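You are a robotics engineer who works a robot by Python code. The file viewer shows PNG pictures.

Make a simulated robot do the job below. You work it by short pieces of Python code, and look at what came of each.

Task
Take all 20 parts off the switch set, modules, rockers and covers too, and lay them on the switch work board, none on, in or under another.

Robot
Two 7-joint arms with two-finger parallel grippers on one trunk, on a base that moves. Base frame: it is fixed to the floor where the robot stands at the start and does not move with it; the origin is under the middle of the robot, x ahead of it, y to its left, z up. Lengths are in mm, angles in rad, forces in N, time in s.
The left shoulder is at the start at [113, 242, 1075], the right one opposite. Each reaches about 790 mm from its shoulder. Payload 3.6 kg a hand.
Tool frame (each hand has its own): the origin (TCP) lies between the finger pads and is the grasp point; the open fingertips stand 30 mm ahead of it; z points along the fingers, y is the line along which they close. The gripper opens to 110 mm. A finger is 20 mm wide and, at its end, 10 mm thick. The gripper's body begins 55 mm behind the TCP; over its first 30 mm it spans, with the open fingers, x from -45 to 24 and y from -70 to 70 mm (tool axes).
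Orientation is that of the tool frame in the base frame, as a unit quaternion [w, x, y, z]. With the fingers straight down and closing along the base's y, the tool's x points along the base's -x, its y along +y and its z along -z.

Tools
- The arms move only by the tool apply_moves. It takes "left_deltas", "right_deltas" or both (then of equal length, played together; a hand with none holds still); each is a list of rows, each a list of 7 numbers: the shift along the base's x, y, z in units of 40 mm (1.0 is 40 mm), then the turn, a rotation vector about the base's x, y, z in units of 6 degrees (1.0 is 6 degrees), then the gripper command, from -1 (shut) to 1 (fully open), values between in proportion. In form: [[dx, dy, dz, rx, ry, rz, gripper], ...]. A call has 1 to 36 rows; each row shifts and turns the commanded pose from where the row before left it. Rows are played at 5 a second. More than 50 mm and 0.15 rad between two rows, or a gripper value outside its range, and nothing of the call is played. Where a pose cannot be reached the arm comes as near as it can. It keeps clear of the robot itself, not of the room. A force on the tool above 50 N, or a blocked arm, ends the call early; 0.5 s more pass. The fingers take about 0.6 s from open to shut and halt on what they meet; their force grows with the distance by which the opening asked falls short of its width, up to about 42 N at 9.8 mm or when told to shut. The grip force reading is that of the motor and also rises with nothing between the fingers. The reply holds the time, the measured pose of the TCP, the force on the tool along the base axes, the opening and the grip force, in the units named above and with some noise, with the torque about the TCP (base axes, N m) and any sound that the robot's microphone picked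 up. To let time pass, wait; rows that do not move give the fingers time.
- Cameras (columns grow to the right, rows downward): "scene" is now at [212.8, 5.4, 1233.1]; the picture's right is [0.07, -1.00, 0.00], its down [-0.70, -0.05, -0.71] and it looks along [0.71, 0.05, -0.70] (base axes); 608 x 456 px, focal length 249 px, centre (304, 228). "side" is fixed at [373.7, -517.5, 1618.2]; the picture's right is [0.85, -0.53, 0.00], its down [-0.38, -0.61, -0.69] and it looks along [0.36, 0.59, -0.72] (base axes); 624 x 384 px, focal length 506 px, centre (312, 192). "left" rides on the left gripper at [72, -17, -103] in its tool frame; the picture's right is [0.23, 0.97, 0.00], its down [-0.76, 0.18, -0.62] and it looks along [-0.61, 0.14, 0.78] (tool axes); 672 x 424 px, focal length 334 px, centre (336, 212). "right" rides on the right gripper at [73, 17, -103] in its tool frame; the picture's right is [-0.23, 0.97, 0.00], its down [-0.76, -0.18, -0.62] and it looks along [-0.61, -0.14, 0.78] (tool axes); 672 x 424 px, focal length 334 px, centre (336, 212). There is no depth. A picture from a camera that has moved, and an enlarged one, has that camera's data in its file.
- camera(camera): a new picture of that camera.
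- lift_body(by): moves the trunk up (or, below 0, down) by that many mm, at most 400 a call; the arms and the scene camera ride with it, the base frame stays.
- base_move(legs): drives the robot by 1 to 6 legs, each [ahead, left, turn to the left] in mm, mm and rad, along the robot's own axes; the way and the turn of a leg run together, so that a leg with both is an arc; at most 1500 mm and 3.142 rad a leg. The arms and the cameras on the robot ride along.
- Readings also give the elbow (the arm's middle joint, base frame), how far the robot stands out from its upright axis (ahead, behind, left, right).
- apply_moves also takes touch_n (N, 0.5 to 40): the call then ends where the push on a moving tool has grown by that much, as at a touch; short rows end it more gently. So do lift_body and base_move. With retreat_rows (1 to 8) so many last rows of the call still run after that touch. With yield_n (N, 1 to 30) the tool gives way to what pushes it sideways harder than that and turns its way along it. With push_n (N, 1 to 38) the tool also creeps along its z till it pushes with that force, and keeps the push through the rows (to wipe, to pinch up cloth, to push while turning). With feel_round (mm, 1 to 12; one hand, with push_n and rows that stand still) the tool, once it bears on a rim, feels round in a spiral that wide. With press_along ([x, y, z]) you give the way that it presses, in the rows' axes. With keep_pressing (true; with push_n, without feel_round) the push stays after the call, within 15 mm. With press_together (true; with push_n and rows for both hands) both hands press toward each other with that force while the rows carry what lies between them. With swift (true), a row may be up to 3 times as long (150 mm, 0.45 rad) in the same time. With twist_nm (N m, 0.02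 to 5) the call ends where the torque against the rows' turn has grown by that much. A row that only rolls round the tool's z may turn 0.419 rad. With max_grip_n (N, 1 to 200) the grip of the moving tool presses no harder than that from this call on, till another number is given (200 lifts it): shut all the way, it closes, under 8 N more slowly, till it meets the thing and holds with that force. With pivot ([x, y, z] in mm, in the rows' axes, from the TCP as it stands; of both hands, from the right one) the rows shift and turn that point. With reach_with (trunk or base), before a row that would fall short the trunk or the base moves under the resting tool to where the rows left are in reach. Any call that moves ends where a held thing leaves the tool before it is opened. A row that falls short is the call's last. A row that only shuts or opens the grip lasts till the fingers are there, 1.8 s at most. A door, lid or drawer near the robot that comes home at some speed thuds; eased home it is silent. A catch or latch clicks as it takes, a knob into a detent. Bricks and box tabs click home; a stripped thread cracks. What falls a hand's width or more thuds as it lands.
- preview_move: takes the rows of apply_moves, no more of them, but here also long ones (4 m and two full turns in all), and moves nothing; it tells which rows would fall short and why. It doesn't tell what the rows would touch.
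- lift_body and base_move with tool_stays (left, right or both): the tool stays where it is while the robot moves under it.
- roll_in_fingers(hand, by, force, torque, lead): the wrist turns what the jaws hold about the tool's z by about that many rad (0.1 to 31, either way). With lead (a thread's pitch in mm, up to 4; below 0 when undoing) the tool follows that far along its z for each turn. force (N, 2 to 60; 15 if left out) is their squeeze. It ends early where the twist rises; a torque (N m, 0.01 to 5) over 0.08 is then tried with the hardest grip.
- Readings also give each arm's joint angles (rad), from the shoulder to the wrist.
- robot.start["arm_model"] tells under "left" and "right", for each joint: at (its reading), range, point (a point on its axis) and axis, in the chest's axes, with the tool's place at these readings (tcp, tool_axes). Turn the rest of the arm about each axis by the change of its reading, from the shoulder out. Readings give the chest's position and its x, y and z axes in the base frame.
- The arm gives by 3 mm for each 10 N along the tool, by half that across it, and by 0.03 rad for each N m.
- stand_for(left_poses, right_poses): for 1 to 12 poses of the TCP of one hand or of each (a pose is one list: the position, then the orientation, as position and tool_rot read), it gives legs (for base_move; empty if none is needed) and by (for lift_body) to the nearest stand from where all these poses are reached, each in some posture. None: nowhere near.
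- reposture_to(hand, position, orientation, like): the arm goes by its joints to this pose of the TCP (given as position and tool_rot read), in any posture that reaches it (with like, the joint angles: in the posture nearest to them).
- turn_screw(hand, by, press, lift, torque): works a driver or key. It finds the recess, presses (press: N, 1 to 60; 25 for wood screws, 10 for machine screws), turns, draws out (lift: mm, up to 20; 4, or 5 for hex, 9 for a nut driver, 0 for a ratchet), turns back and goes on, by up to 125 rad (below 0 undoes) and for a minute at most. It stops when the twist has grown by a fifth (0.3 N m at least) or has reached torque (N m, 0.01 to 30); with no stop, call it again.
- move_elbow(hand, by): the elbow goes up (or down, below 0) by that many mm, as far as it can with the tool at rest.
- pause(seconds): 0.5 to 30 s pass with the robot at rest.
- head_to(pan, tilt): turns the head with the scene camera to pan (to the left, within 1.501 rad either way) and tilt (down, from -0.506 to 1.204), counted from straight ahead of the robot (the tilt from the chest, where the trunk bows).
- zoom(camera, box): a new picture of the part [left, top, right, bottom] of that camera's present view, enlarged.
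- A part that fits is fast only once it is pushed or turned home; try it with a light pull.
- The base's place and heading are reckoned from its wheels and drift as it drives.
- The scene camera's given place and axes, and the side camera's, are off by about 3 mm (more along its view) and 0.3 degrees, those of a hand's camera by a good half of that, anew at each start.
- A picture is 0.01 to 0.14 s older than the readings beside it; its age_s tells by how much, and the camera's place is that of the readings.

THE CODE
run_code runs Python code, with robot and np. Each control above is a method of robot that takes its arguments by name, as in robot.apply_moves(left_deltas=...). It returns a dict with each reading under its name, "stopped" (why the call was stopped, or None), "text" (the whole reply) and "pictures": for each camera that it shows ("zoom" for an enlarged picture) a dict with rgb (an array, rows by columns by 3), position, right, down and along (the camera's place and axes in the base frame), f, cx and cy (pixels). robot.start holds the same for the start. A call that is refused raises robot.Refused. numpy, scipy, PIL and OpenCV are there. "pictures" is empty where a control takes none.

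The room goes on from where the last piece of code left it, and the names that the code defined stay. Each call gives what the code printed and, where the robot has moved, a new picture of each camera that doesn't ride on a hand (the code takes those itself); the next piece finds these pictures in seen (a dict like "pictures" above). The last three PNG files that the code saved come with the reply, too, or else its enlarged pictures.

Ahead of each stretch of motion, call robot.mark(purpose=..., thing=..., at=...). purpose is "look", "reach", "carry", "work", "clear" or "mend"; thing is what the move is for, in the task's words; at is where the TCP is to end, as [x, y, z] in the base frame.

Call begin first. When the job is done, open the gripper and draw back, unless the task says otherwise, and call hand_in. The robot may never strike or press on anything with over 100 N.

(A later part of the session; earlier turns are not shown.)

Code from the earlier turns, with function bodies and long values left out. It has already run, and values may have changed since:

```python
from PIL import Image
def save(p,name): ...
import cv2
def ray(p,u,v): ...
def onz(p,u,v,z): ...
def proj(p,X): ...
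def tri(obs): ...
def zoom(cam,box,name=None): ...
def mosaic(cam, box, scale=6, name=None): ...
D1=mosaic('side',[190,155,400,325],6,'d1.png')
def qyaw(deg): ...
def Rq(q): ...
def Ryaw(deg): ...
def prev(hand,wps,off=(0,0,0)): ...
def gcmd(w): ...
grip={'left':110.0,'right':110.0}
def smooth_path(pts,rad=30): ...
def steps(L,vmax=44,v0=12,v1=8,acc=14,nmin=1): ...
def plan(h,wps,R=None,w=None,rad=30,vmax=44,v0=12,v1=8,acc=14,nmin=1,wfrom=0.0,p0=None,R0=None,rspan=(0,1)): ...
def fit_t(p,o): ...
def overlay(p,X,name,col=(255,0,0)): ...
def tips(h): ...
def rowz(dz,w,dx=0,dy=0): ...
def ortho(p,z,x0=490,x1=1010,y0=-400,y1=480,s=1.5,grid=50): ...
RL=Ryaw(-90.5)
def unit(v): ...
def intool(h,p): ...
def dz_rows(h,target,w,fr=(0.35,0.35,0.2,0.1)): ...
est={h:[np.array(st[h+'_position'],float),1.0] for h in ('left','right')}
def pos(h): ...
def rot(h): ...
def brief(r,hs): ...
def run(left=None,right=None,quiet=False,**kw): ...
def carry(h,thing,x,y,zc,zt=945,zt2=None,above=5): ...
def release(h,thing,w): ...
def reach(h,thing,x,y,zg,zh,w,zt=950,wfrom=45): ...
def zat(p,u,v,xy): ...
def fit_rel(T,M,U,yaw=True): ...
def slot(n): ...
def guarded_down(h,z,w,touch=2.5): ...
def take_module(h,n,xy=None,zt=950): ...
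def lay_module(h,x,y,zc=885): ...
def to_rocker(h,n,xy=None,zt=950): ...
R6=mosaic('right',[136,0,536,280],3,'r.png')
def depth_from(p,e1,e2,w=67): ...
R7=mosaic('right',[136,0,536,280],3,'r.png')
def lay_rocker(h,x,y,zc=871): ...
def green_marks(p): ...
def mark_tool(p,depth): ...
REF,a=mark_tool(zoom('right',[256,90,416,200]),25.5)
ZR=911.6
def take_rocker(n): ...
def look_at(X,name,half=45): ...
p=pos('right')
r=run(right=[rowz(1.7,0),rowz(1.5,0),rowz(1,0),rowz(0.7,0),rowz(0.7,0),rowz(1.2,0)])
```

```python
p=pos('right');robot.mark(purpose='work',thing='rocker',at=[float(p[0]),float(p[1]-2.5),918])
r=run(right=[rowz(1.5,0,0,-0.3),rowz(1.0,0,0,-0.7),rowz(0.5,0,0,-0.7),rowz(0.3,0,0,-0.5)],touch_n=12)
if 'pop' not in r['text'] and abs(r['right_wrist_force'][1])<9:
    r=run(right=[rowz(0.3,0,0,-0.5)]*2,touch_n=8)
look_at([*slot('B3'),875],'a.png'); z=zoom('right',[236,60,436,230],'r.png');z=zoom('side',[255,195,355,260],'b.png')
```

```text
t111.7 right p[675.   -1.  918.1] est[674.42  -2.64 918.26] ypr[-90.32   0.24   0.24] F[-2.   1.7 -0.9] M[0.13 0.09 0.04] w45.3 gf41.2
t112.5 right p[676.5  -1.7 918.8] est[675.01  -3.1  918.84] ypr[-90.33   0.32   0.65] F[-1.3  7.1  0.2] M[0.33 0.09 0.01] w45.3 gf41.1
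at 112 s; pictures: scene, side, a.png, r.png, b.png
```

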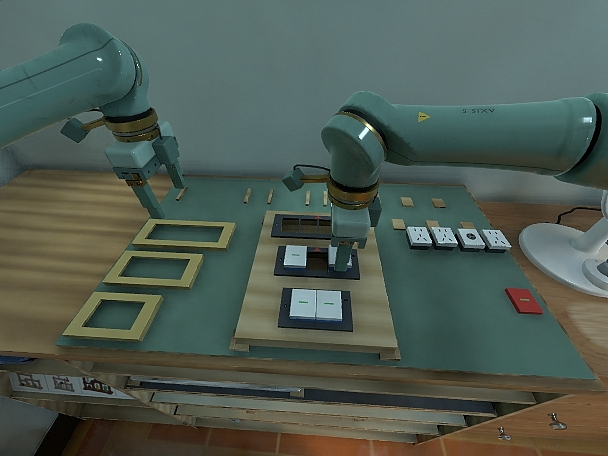

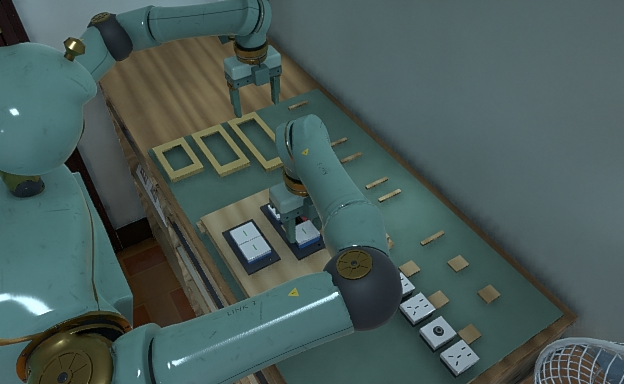

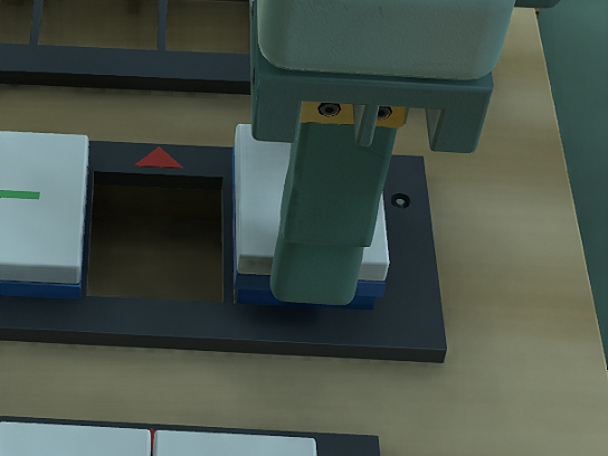

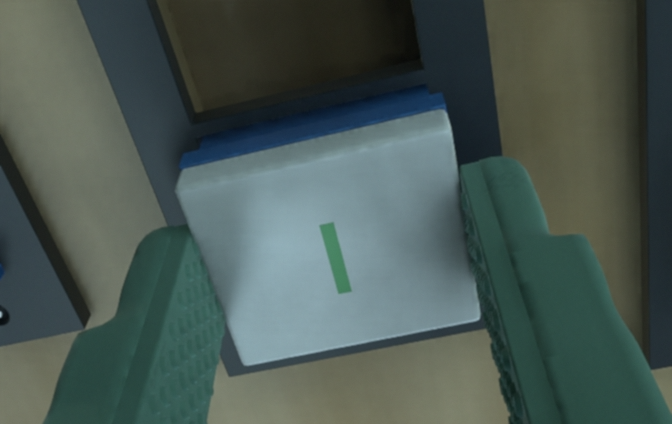

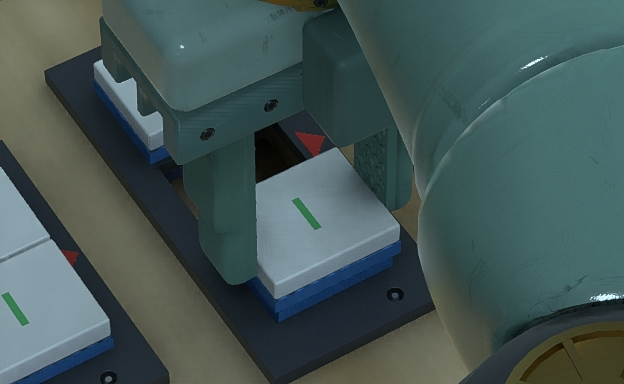

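```python
D7=mosaic('side',[280,210,330,255],6)
im=cv2.resize(D7['rgb'],None,fx=4,fy=4,interpolation=cv2.INTER_CUBIC);Image.fromarray(np.clip(im*1.5,0,255).astype(np.uint8)).save('b.png')
R8=mosaic('right',[256,90,416,220],6);Image.fromarray(np.clip(R8['rgb']*1.4,0,255).astype(np.uint8)).save('r.png')
D8=mosaic('side',[190,155,400,325],6)
def shift(a,b,box):
    x0,y0,x1,y1=box;g=lambda p:cv2.cvtColor(p['rgb'][y0:y1,x0:x1],cv2.COLOR_RGB2GRAY).astype(np.float32)
    return cv2.phaseCorrelate(g(a),g(b),cv2.createHanningWindow((x1-x0,y1-y0),cv2.CV_32F))
print(shift(D1,D8,(230,400,480,640)),shift(D1,D8,(460,250,640,380)))
```

```text
((7.90024467203186, -0.6319595292974611), 0.7952018901824951) ((-27.018221202769794, 17.807502004736854), 0.07675500375253183)
at 112 s; pictures: b.png, r.png
```

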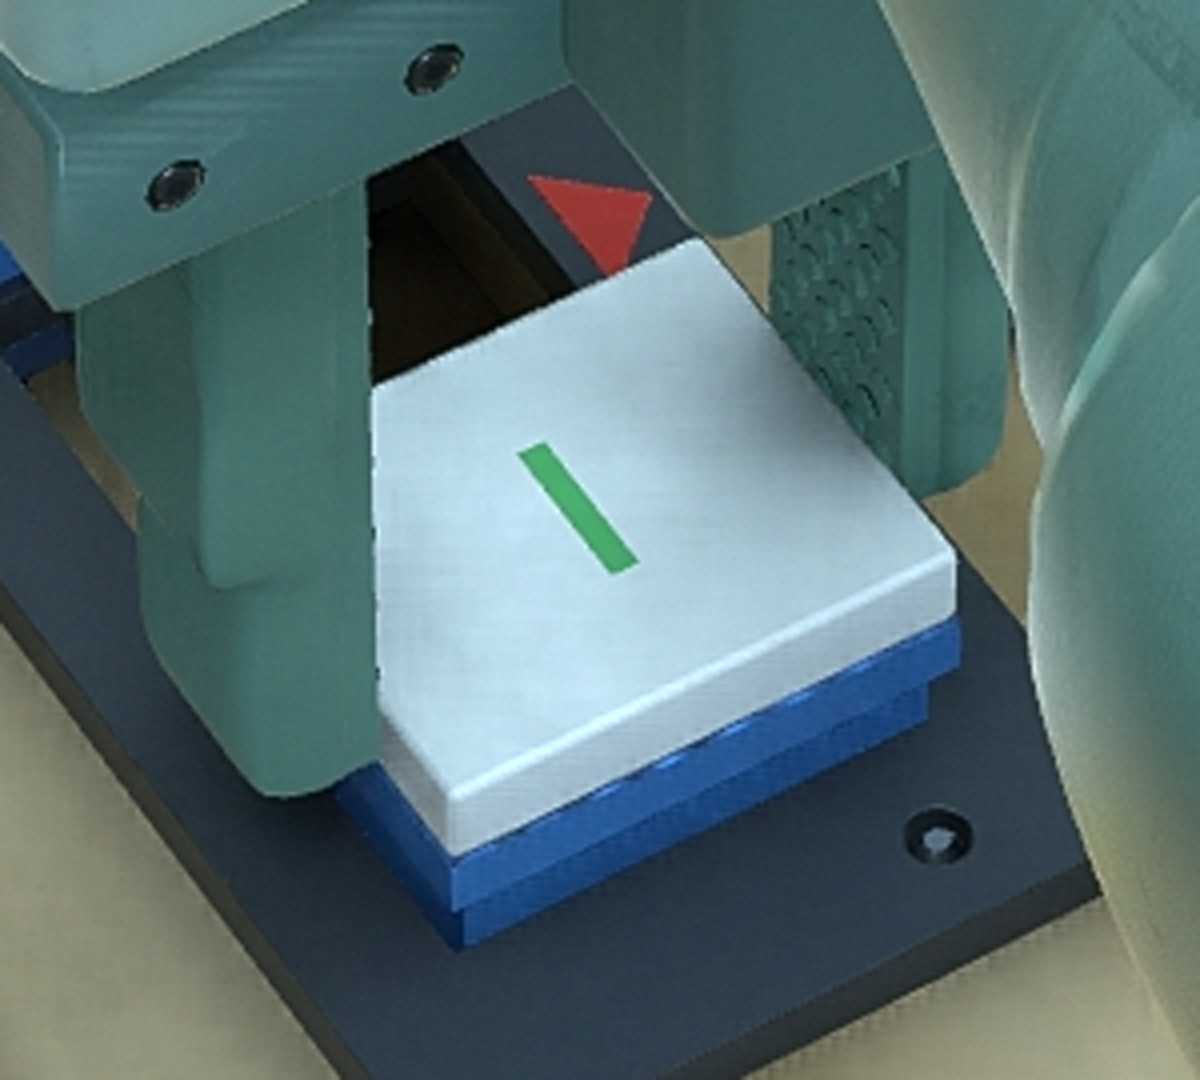

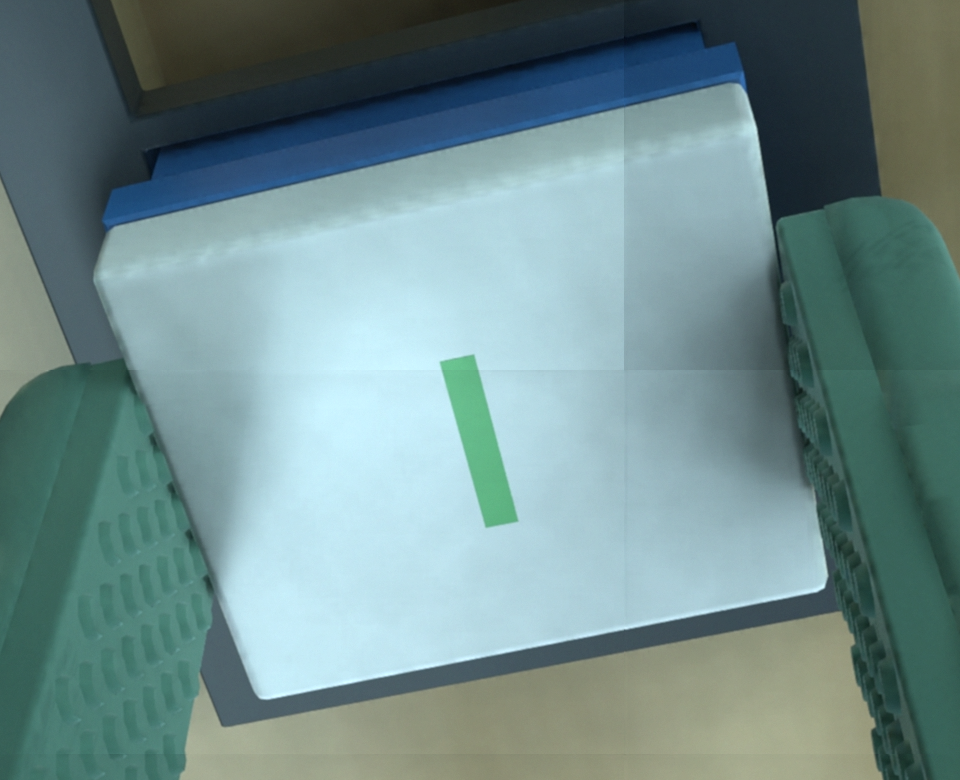

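```python
print(depth_from(R7,[(406,402),(486,616)],[(737,335),(773,555)],46),depth_from(R8,[(95,280),(256,690)],[(757,135),(827,580)],46))
robot.mark(purpose='mend',thing='module',at=[674,-1,911.5])
r=run(right=[rowz(-1,0,-0.2,1.5),rowz(-2,0,-0.1,1.4),rowz(-2,0),rowz(-1.7,0)]+[rowz(-1.2,0)]*3,touch_n=14)
look_at([*slot('B3'),875],'a.png')
```

```text
25.040154080942983 25.121263981699343
t114.2 right p[675.6  -0.7 910.9] est[674.95  -0.34 909.19] ypr[-90.32  -0.24   0.08] F[-1.7  0.9  8.9] M[-0.02 -0.07  0.  ] w45.3 gf41.2
   >> heard: snap
at 114 s; pictures: scene, side, a.png
```

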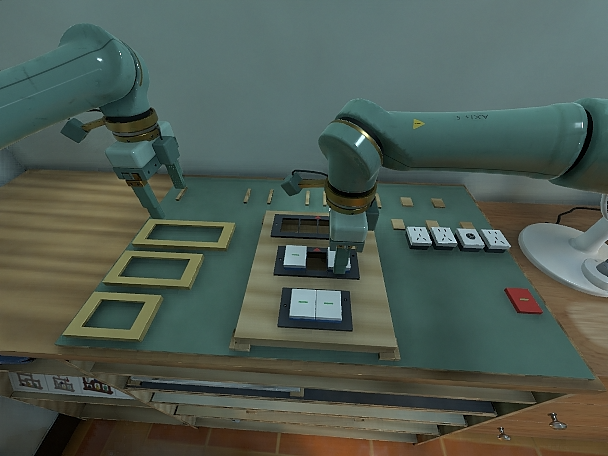

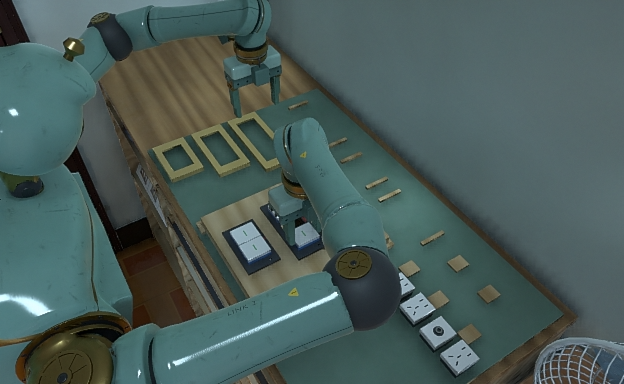

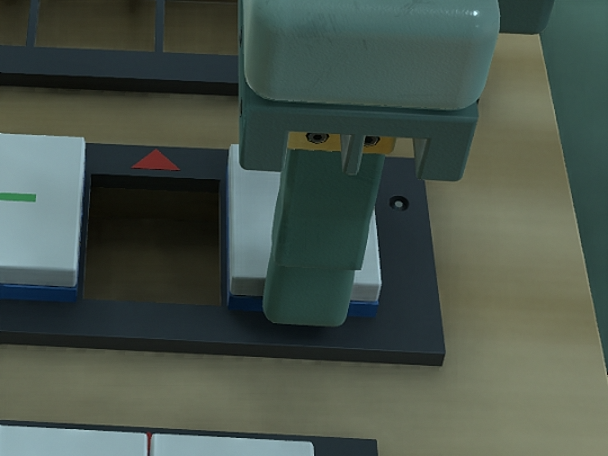

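```python
robot.mark(purpose='mend',thing='rocker',at=[674.5,-0.5,913.7])
r=run(right=[rowz(2.2,0),rowz(0,50),rowz(0,50),rowz(2.6,50)])
print(mark_tool(zoom('right',[256,90,416,200]),27.3))
D7=mosaic('side',[280,210,330,255],6)
im=cv2.resize(D7['rgb'],None,fx=3,fy=3,interpolation=cv2.INTER_CUBIC);Image.fromarray(np.clip(im*1.5,0,255).astype(np.uint8)).save('b.png')
R9=mosaic('right',[256,90,416,220],6);Image.fromarray(np.clip(R9['rgb']*1.4,0,255).astype(np.uint8)).save('r.png')
```

```text
t115.5 right p[675.8  -2.8 913.3] est[675.19  -1.01 913.8 ] ypr[-90.32  -0.24   0.08] F[ 0.5 -0.4 -0.9] M[ 0.   -0.01 -0.03] w50.2 gf0.0
(array([ 0.9 , -0.77, 27.3 ]), np.int32(1889))
at 116 s; pictures: scene, side, b.png, r.png
```

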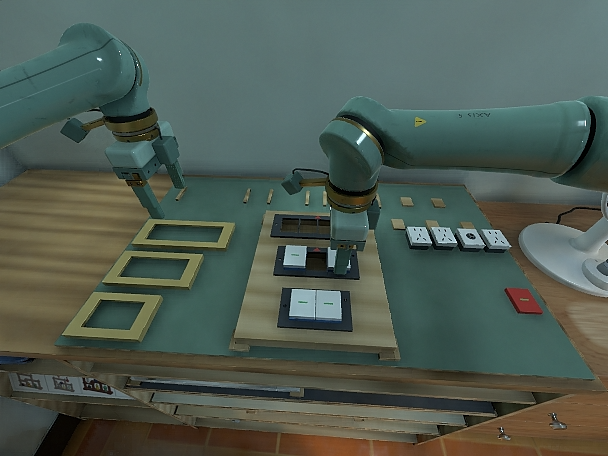

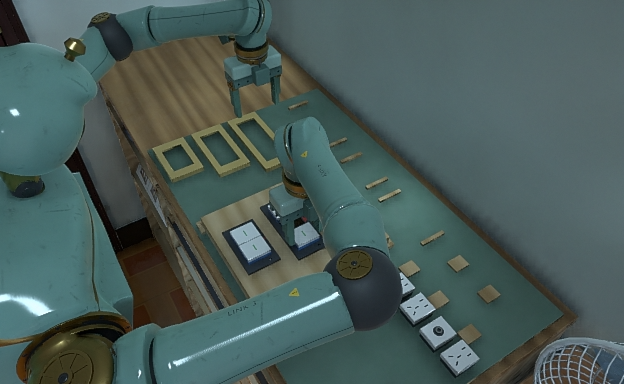

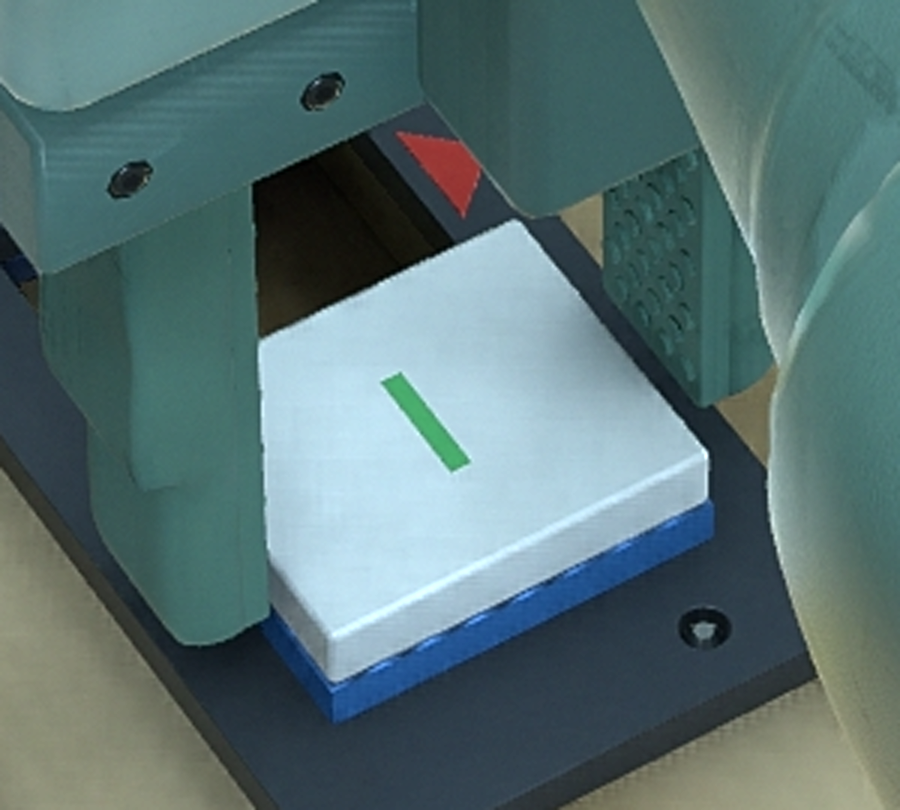

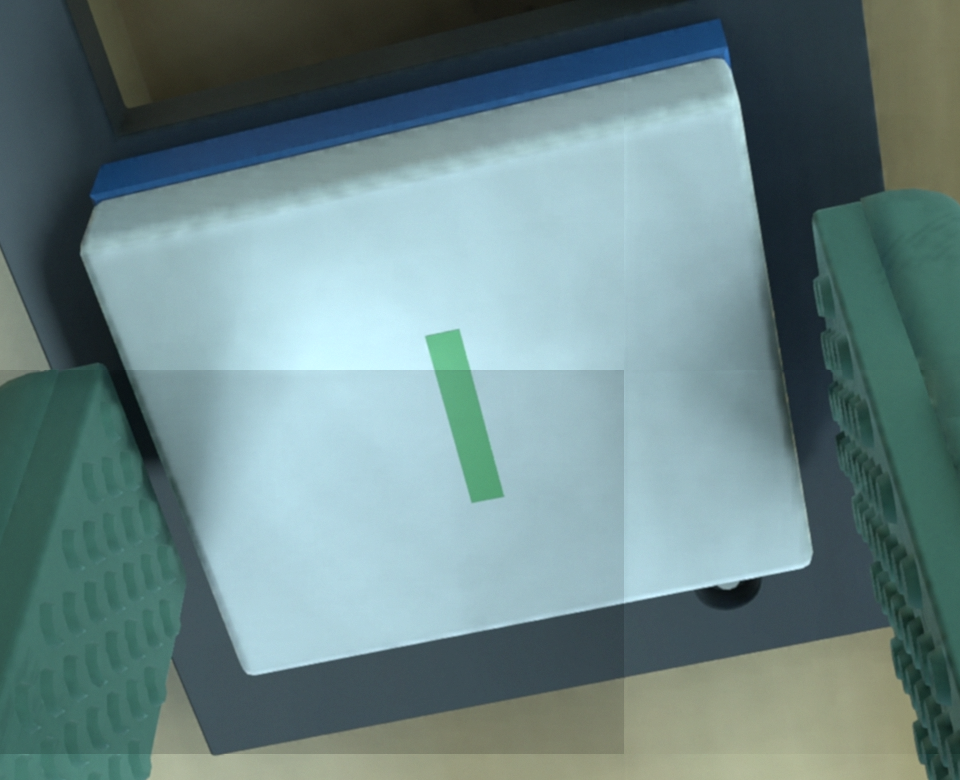

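```python
dd=depth_from(R9,[(82,258),(244,665)],[(741,110),(812,553)],46);print(dd)
cz=float(np.clip(27.1-dd,-0.5,1))
r=run(right=[rowz(cz,50,-0.7),rowz(0,50),rowz(0,0)],max_grip_n=7.5)
print(mark_tool(zoom('right',[256,90,416,200]),27.5))
assert 'pop' not in r['text'] and 44<r['right_grip_width']<48
robot.mark(purpose='work',thing='rocker',at=[674.5,-1,918])
r=run(right=[rowz(0,0),rowz(0.7,0),rowz(0.8,0),rowz(1,0),rowz(1.5,0)],max_grip_n=25)
look_at([*slot('B3'),875],'a.png');z=zoom('side',[255,195,355,260],'b.png')
```

```text
26.652530913902893
t116.4 right p[674.2  -1.6 913.5] est[674.41  -1.17 914.05] ypr[-90.32  -0.08   0.08] F[-0.2  0.3  1.8] M[0.   0.   0.03] w45.4 gf7.7
(array([ 1.11,  0.06, 27.5 ]), np.int32(1881))
t117.9 right p[673.8  -1.7 917.4] est[674.24  -1.31 917.87] ypr[-90.32  -0.08   0.08] F[-0.3  0.3 -0.4] M[0.02 0.02 0.  ] w45.4 gf24.3
   >> heard: pop
at 118 s; pictures: scene, side, a.png, b.png
```

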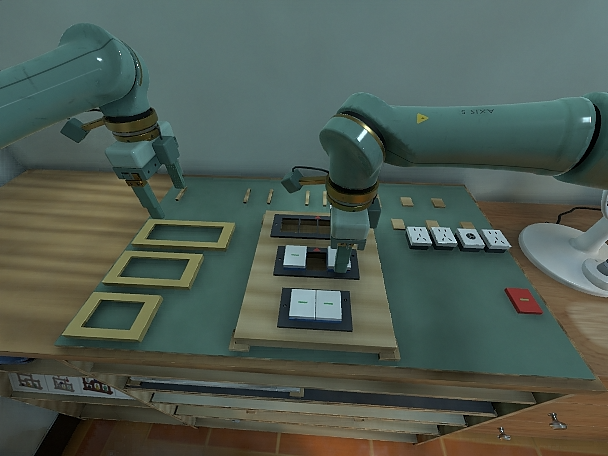

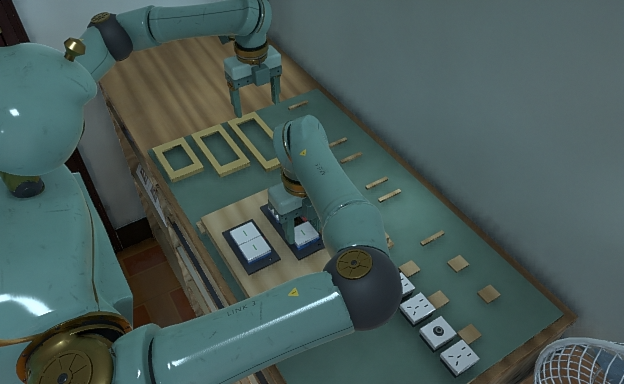

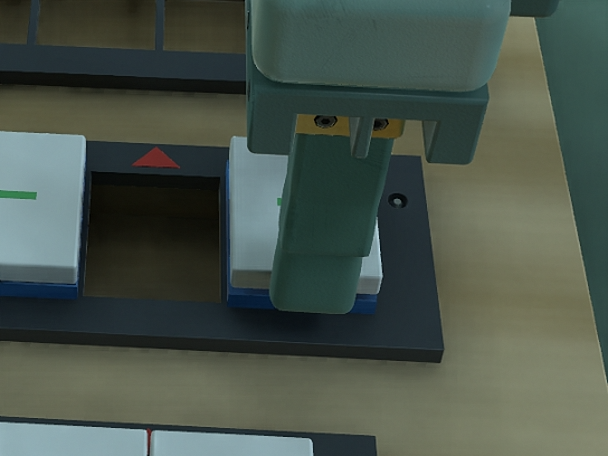

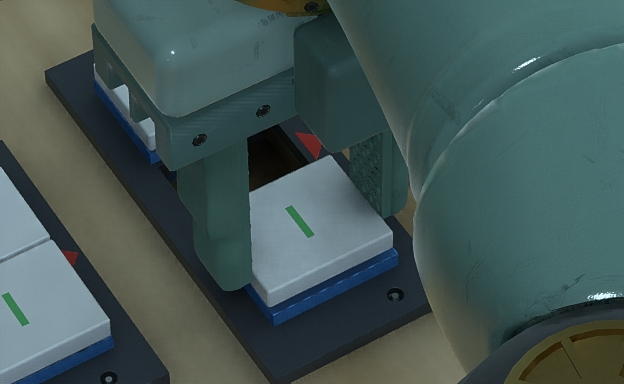

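```python
ZR=913.7
XR={'A':581.2,'B':674.3,'C':767.3}
def slot(n): 
    k={'A':2,'B':3,'C':4}[n[0]];i=int(n[1]);return XR[n[0]],39.5+((k+1)/2-i)*40
def take_rocker(n):
    h='right';x,y=slot(n)
    r=reach(h,'rocker',x,y,ZR,923,53,zt=945,wfrom=25); assert not r['stopped']
    m=np.array(r[h+'_position']);est[h]=[0.85*m+0.15*pos(h),0.9];p=pos(h)
    c,a=mark_tool(zoom('right',[256,90,416,200]),25.5+p[2]-911.5);print('offset',c,a)
    assert abs(c[1])<4.5 and abs(c[0])<6
    r=run(right=dz_rows(h,(p[0]+c[1]-0.3,p[1]+c[0],ZR),53,fr=(0.5,0.35,0.15)))
    assert abs(r[h+'_wrist_force'][2])<3 and abs(pos(h)[2]-ZR)<1.5
    c,a=mark_tool(zoom('right',[256,90,416,200]),25.5+pos(h)[2]-911.8);print('offset',c,a)
    assert abs(c[1])<2
    r=run(right=[rowz(ZR-pos(h)[2],49.5,c[1]),rowz(0,49.5),rowz(0,0)],max_grip_n=7.5); assert 44<r[h+'_grip_width']<48
    assert 'pop' not in r['text'],'early pop'
    robot.mark(purpose='work',thing='rocker',at=[x,y,918])
    r=run(right=[rowz(0,0),rowz(0.7,0),rowz(0.8,0),rowz(1,0),rowz(1.7,0)],max_grip_n=25)
    return r
lay_rocker('right',635,-272,873)
release('right','rocker',53)
try: take_rocker('B1')
finally:
    look_at([*slot('B1'),875],'a.png'); zoom('right',[236,60,436,230],'r.png')
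```

```text
t120.8 right p[ 634.2 -273.7  881.5] est[ 634.78 -272.46  881.14] ypr[-90.65  -0.16  -0.  ] F[-0.3 -0.2 -0.1] M[ 0.    0.   -0.01] w45.4 gf24.5
t122.1 right p[ 634.7 -273.3  874.1] est[ 634.7 -273.3  874.1] ypr[-90.65  -0.08   0.08] F[-0.9  0.6  1.9] M[ 0.02  0.02 -0.01] w45.4 gf23.6
   >> stopped in row 4 (right hand): t TOUCH
t125.5 right p[677.4  80.9 922.3] est[674.76  79.71 922.89] ypr[-90.81   0.    -0.16] F[ 0.   0.5 -0.7] M[ 0.03 -0.03  0.  ] w53.3 gf0.0
offset [-7.56 -1.35 36.39] 781
Traceback (most recent call last):
  File "code51", line 23, in <module>
    try: take_rocker('B1')
         ~~~~~~~~~~~^^^^^^
  File "code51", line 11, in take_rocker
    assert abs(c[1])<4.5 and abs(c[0])<6
           ^^^^^^^^^^^^^^^^^^^^^^^^^^^^^
AssertionError
at 126 s; pictures: scene, side, a.png, r.png
```

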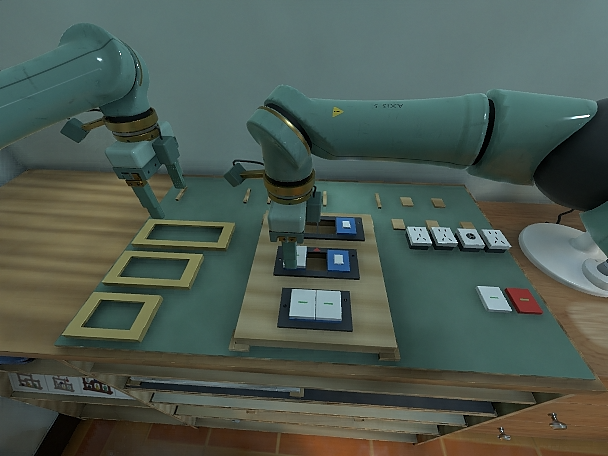

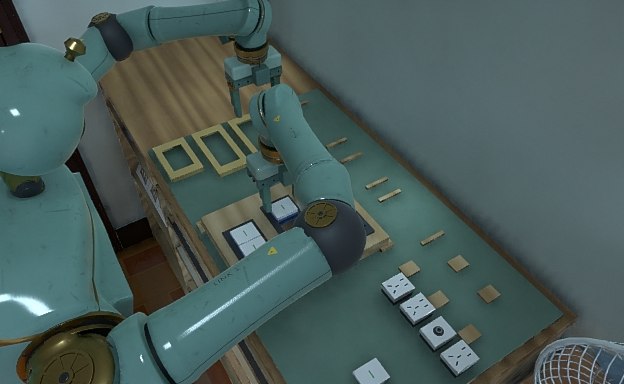

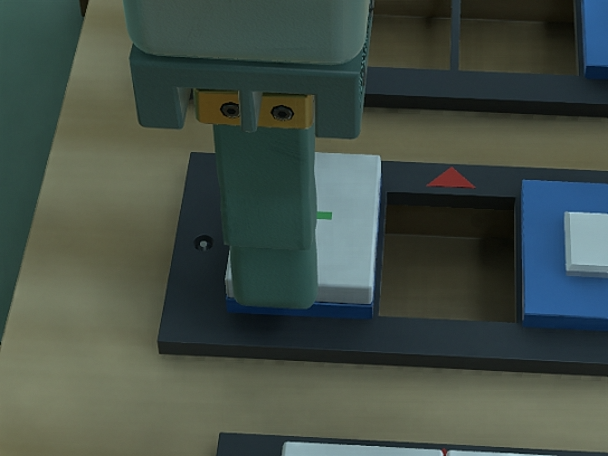

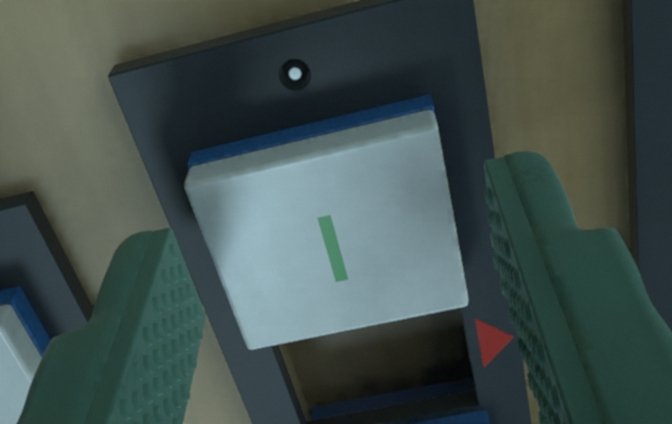

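```python
def mark_now(depth):
    p=zoom('right',[280,125,392,196]);im=cv2.GaussianBlur(np.asarray(p['rgb']).astype(np.float32),(0,0),2)
    q=im[...,1]/(0.5*(im[...,0]+im[...,2])+1);H,W=q.shape
    win=np.zeros_like(q,bool);win[50:H-50,W//2-120:W//2+120]=True
    th=0.5*(np.median(q[win])+np.percentile(q[win],98.5))
    n,lab,stt,cen=cv2.connectedComponentsWithStats(((q>th)&win).astype(np.uint8));i=1+np.argmax(stt[1:,4])
    return onz(intool('right',p),*(cen[i]+0.5),depth),stt[i,4]
def take_rocker(n,there=False):
    h='right';x,y=slot(n)
    if not there:
        r=reach(h,'rocker',x,y,ZR,923,53,zt=945,wfrom=25); assert not r['stopped']
        m=np.array(r[h+'_position']);est[h]=[0.85*m+0.15*pos(h),0.9]
    p=pos(h)
    c,a=mark_now(25.5+p[2]-911.5);print('offset',c,a)
    assert abs(c[1])<4.5 and abs(c[0])<6 and 3500<a<8000
    r=run(right=dz_rows(h,(p[0]+c[1]-0.3,p[1]+c[0],ZR),53,fr=(0.5,0.35,0.15)))
    assert abs(r[h+'_wrist_force'][2])<3 and abs(pos(h)[2]-ZR)<1.5
    c,a=mark_now(25.5+pos(h)[2]-911.8);print('offset',c,a)
    assert abs(c[1])<2 and 3500<a<8000
    r=run(right=[rowz(ZR-pos(h)[2],49.5,c[1]),rowz(0,49.5),rowz(0,0)],max_grip_n=7.5); assert 44<r[h+'_grip_width']<48
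    assert 'pop' not in r['text'],'early pop'
    robot.mark(purpose='work',thing='rocker',at=[x,y,918])
    r=run(right=[rowz(0,0),rowz(0.7,0),rowz(0.8,0),rowz(1,0),rowz(1.7,0)],max_grip_n=25)
    return r
try: take_rocker('B1',True)
finally:
    look_at([*slot('B1'),875],'a.png'); zoom('right',[236,60,436,230],'r.png');z=zoom('side',[235,180,335,245],'b.png')
```

```text
offset [-4.42 -1.48 36.39] 4722
t126.5 right p[673.2  76.3 914.3] est[674.21  76.3  914.  ] ypr[-90.81   0.    -0.  ] F[-0.5  0.9  0.4] M[-0.01  0.03 -0.03] w53.3 gf0.0
offset [ 1.05  2.14 27.7 ] 5448
Traceback (most recent call last):
  File "code52", line 26, in <module>
    try: take_rocker('B1',True)
         ~~~~~~~~~~~^^^^^^^^^^^
  File "code52", line 20, in take_rocker
    assert abs(c[1])<2 and 3500<a<8000
           ^^^^^^^^^^^^^^^^^^^^^^^^^^^
AssertionError
at 126 s; pictures: scene, side, a.png, r.png, b.png
```

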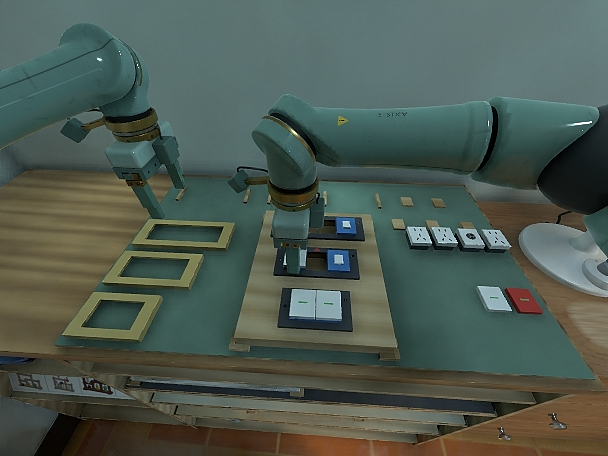

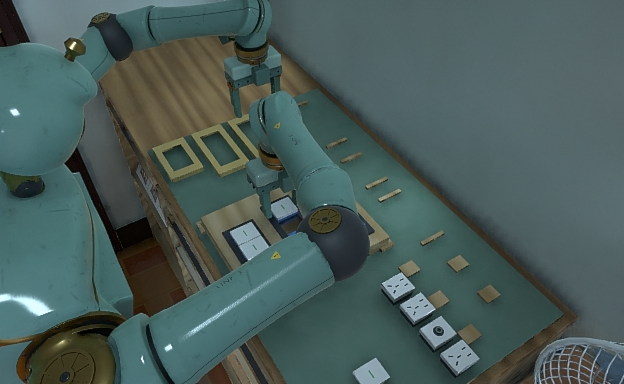

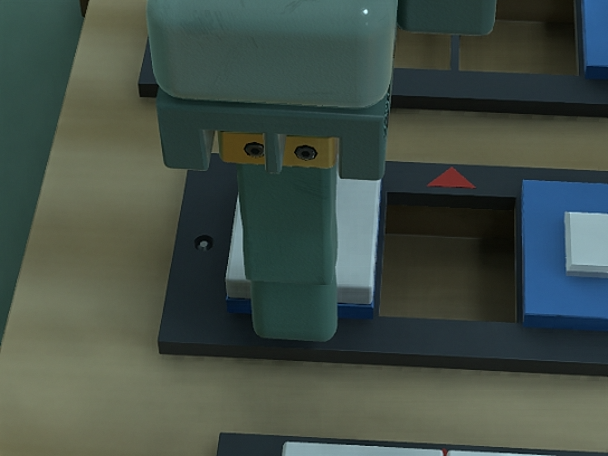

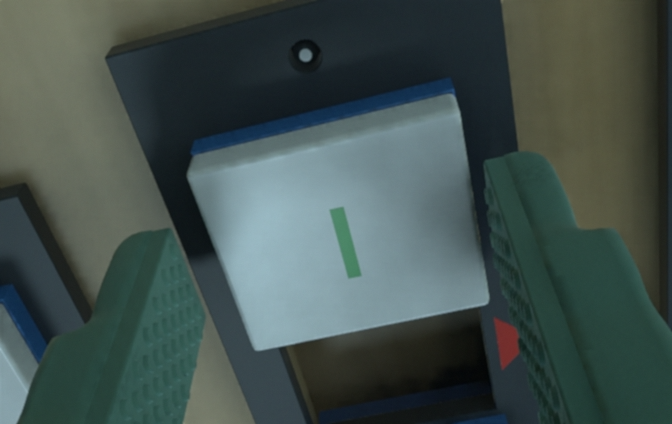

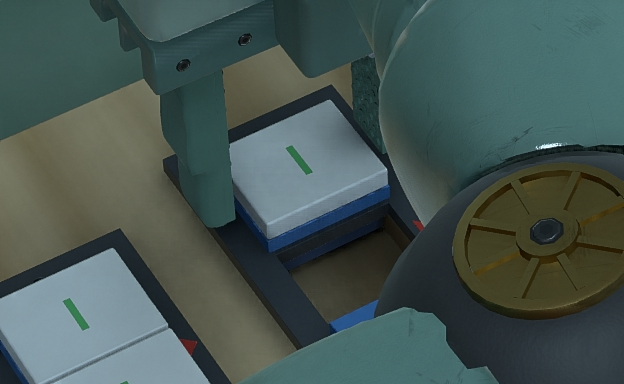

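```python
def finish_rocker(n):
    h='right';x,y=slot(n)
    c,a=mark_now(25.5+pos(h)[2]-911.8);print('offset',c,a)
    assert abs(c[1])<3.2 and 3500<a<8000
    r=run(right=[rowz(ZR-pos(h)[2],grip[h],c[1]*0.85),rowz(0,50),rowz(0,50)])
    c,a=mark_now(25.5+pos(h)[2]-911.8);print('offset',c,a)
    assert abs(c[1])<1.5
    pre=[rowz(0,50,c[1]*0.8)] if abs(c[1])>0.35 else []
    r=run(right=pre+[rowz(0,0)],max_grip_n=7.5); assert 44<r[h+'_grip_width']<48
    assert 'pop' not in r['text'],'early pop'
    robot.mark(purpose='work',thing='rocker',at=[x,y,918])
    r=run(right=[rowz(0,0),rowz(0.7,0),rowz(0.8,0),rowz(1,0),rowz(1.7,0)],max_grip_n=25)
try: finish_rocker('B1')
finally:
    look_at([*slot('B1'),875],'a.png'); zoom('right',[236,60,436,230],'r.png');z=zoom('side',[235,180,335,245],'b.png')
```

```text
offset [ 1.05  2.14 27.7 ] 5450
t127.1 right p[674.1  75.7 915.1] est[675.31  76.08 914.23] ypr[-90.81   0.    -0.  ] F[ 0.2 -0.2 -0.4] M[ 0.   -0.04  0.02] w50.4 gf0.1
offset [ 1.15  0.55 27.93] 5421
t127.8 right p[674.4  76.  914.6] est[675.32  76.05 914.35] ypr[-90.81   0.    -0.  ] F[ 0.1 -0.2 -0.2] M[ 0.01 -0.03  0.05] w46.2 gf7.5
t129.1 right p[675.3  77.  919.3] est[675.31  76.33 918.77] ypr[-90.81   0.16   0.  ] F[0.4 0.  0.5] M[-0.01  0.    0.03] w45.3 gf23.5
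   >> heard: pop
at 129 s; pictures: scene, side, a.png, r.png, b.png
```

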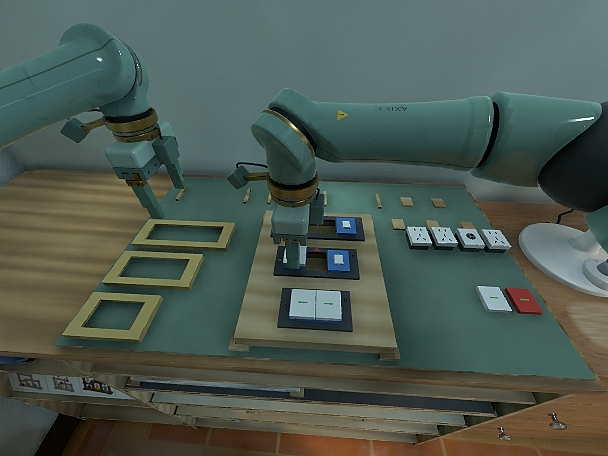

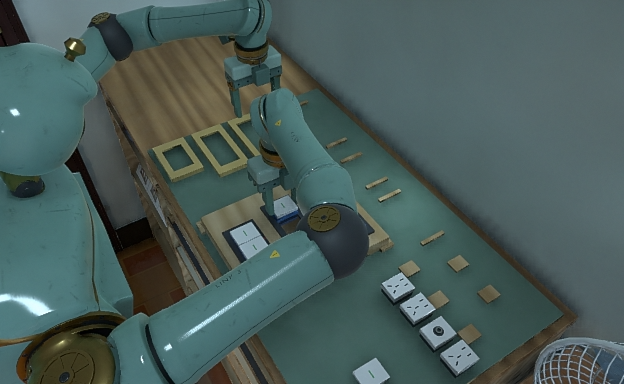

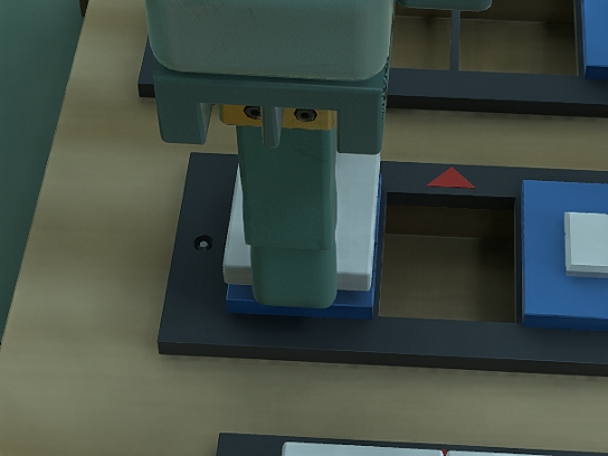

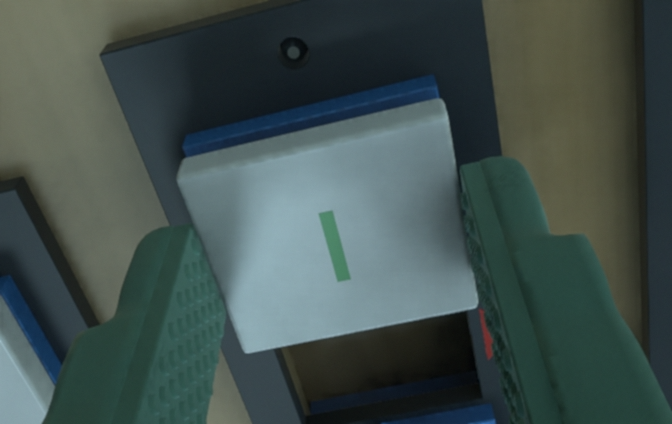

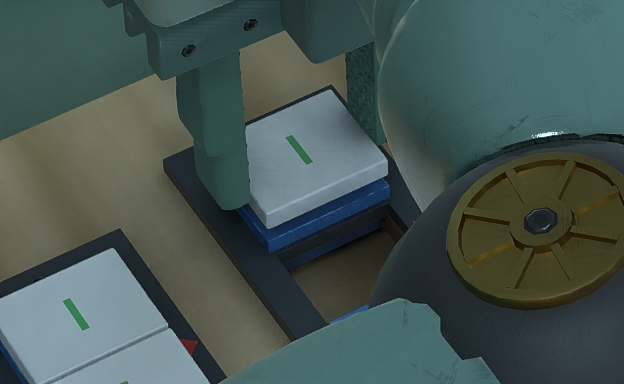

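```python
XR={'A':581.5,'B':674.7,'C':767.6}
def slot(n): 
    k={'A':2,'B':3,'C':4}[n[0]];i=int(n[1]);return XR[n[0]],38.8+((k+1)/2-i)*40
def take_rocker(n):
    h='right';x,y=slot(n);p=pos(h)
    robot.mark(purpose='reach',thing='rocker',at=[x,y,ZR])
    rows=plan(h,[(p[0],p[1],940),(x,y,950),(x,y,ZR+9)],R=RL,rad=35,w=54,wfrom=25,v1=6)+[rowz(d,54) for d in (-4,-3,-2)]
    r=run(right=rows); assert not r['stopped']
    assert abs(r[h+'_wrist_force'][2])<3 and abs(pos(h)[2]-ZR)<1.5
    finish_rocker(n)
lay_rocker('right',635,-220,873.5)
release('right','rocker',54)
try: take_rocker('A2')
finally:
    look_at([*slot('A2'),875],'a.png'); zoom('right',[236,60,436,230],'r.png');z=zoom('side',[200,210,300,275],'b.png')
```

```text
t132.3 right p[ 633.8 -220.7  880.5] est[ 634.66 -220.2   881.22] ypr[-90.24   0.    -0.16] F[0.2 0.2 1. ] M[ 0.01  0.02 -0.03] w45.3 gf23.3
t133.7 right p[ 634.  -219.2  874.9] est[ 634.  -219.2  874.9] ypr[-90.24  -0.08  -0.08] F[0.4 0.  0.9] M[0.01 0.02 0.02] w45.3 gf23.7
   >> stopped in row 4 (right hand): t TOUCH
t137.5 right p[582.5  17.2 913.9] est[581.88  18.19 913.78] ypr[-90.08   0.    -0.16] F[-0.3  0.1  0.5] M[ 0.01  0.   -0.01] w54.4 gf0.1
offset [ 0.43  0.4  27.48] 5442
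t138.3 right p[583.4  17.8 914.8] est[582.61  18.06 914.06] ypr[-90.65  -0.08  -0.24] F[0.8 0.3 0.1] M[ 0.03 -0.02  0.03] w50.3 gf0.0
offset [ 0.58 -0.16 27.76] 5449
t139.1 right p[583.2  17.9 914.5] est[582.79  18.01 914.19] ypr[-90.49   0.08  -0.24] F[-1.4  0.7  0. ] M[0.01 0.   0.01] w45.7 gf6.7
t140.4 right p[581.1  18.  916.9] est[582.31  18.01 917.97] ypr[-90.49   0.08  -0.24] F[-0.1  0.4 -0.9] M[0.01 0.02 0.01] w45.4 gf23.0
   >> heard: pop
at 140 s; pictures: scene, side, a.png, r.png, b.png
```

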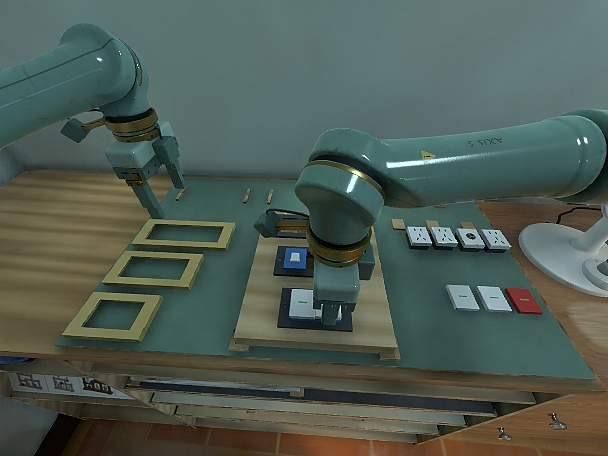

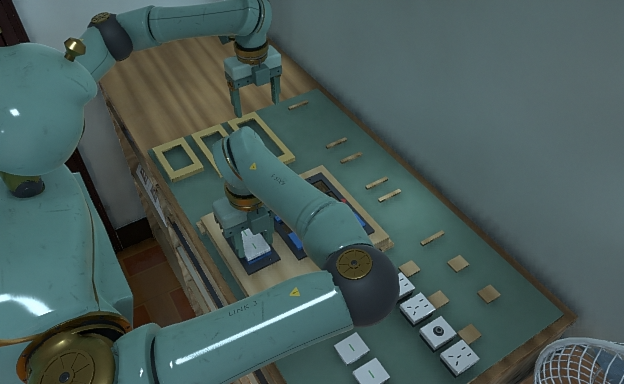

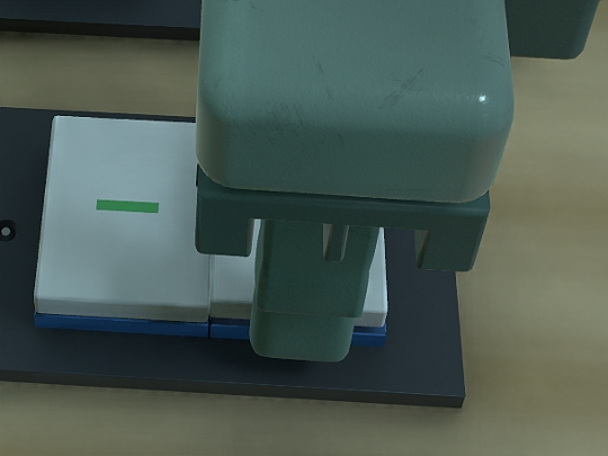

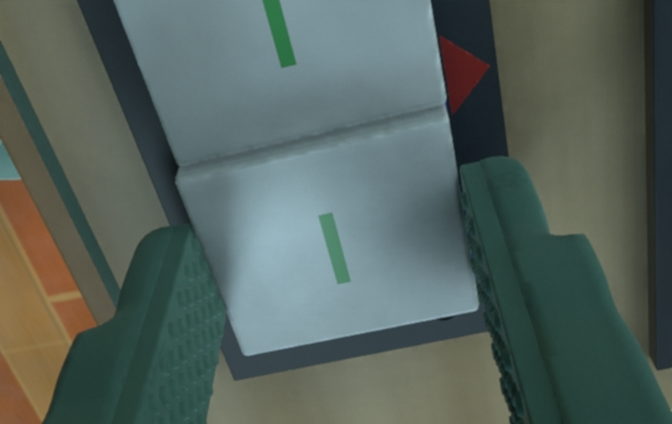

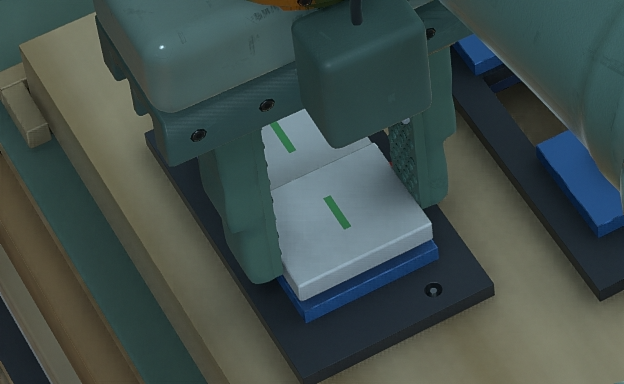

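```python
lay_rocker('right',635,-169,873.5)
release('right','rocker',54)
XR['A']=582.0
try: take_rocker('A1')
finally:
    look_at([*slot('A1'),875],'a.png'); zoom('right',[236,60,436,230],'r.png');z=zoom('side',[195,205,295,270],'b.png')
```

```text
t142.9 right p[ 635.2 -170.   880.4] est[ 635.06 -169.28  881.19] ypr[-90.49  -0.08  -0.08] F[-1.2 -0.2  0.1] M[0.   0.03 0.  ] w45.4 gf23.4
t144.4 right p[ 634.1 -168.3  873.9] est[ 634.1 -168.3  873.9] ypr[-90.65   0.08   0.08] F[-0.4 -1.2 -0.9] M[0.01 0.03 0.01] w45.4 gf23.1
   >> stopped in row 5 (right hand): t TOUCH
t148.1 right p[582.8  58.8 913.6] est[582.31  58.8  913.66] ypr[-90.65   0.08   0.08] F[1.2 0.2 0.7] M[-0.03  0.02  0.01] w54.3 gf0.0
offset [-1.55 -0.25 27.36] 5280
t149.0 right p[583.   60.1 915.6] est[582.39  59.22 914.32] ypr[-90.65   0.08   0.08] F[-0.2 -0.8 -0.4] M[-0.01 -0.01  0.  ] w50.5 gf0.1
offset [-2.31  0.08 28.02] 5305
t149.8 right p[582.9  60.1 916.1] est[582.54  59.49 914.85] ypr[-90.65  -0.08   0.08] F[1.1 0.6 1.2] M[-0.01 -0.01  0.04] w45.8 gf6.5
t151.3 right p[582.4  58.9 917.6] est[582.5   59.32 918.64] ypr[-90.65   0.08   0.08] F[-0.4 -0.3  0. ] M[0.05 0.01 0.  ] w45.5 gf23.6
   >> heard: pop
at 151 s; pictures: scene, side, a.png, r.png, b.png
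```

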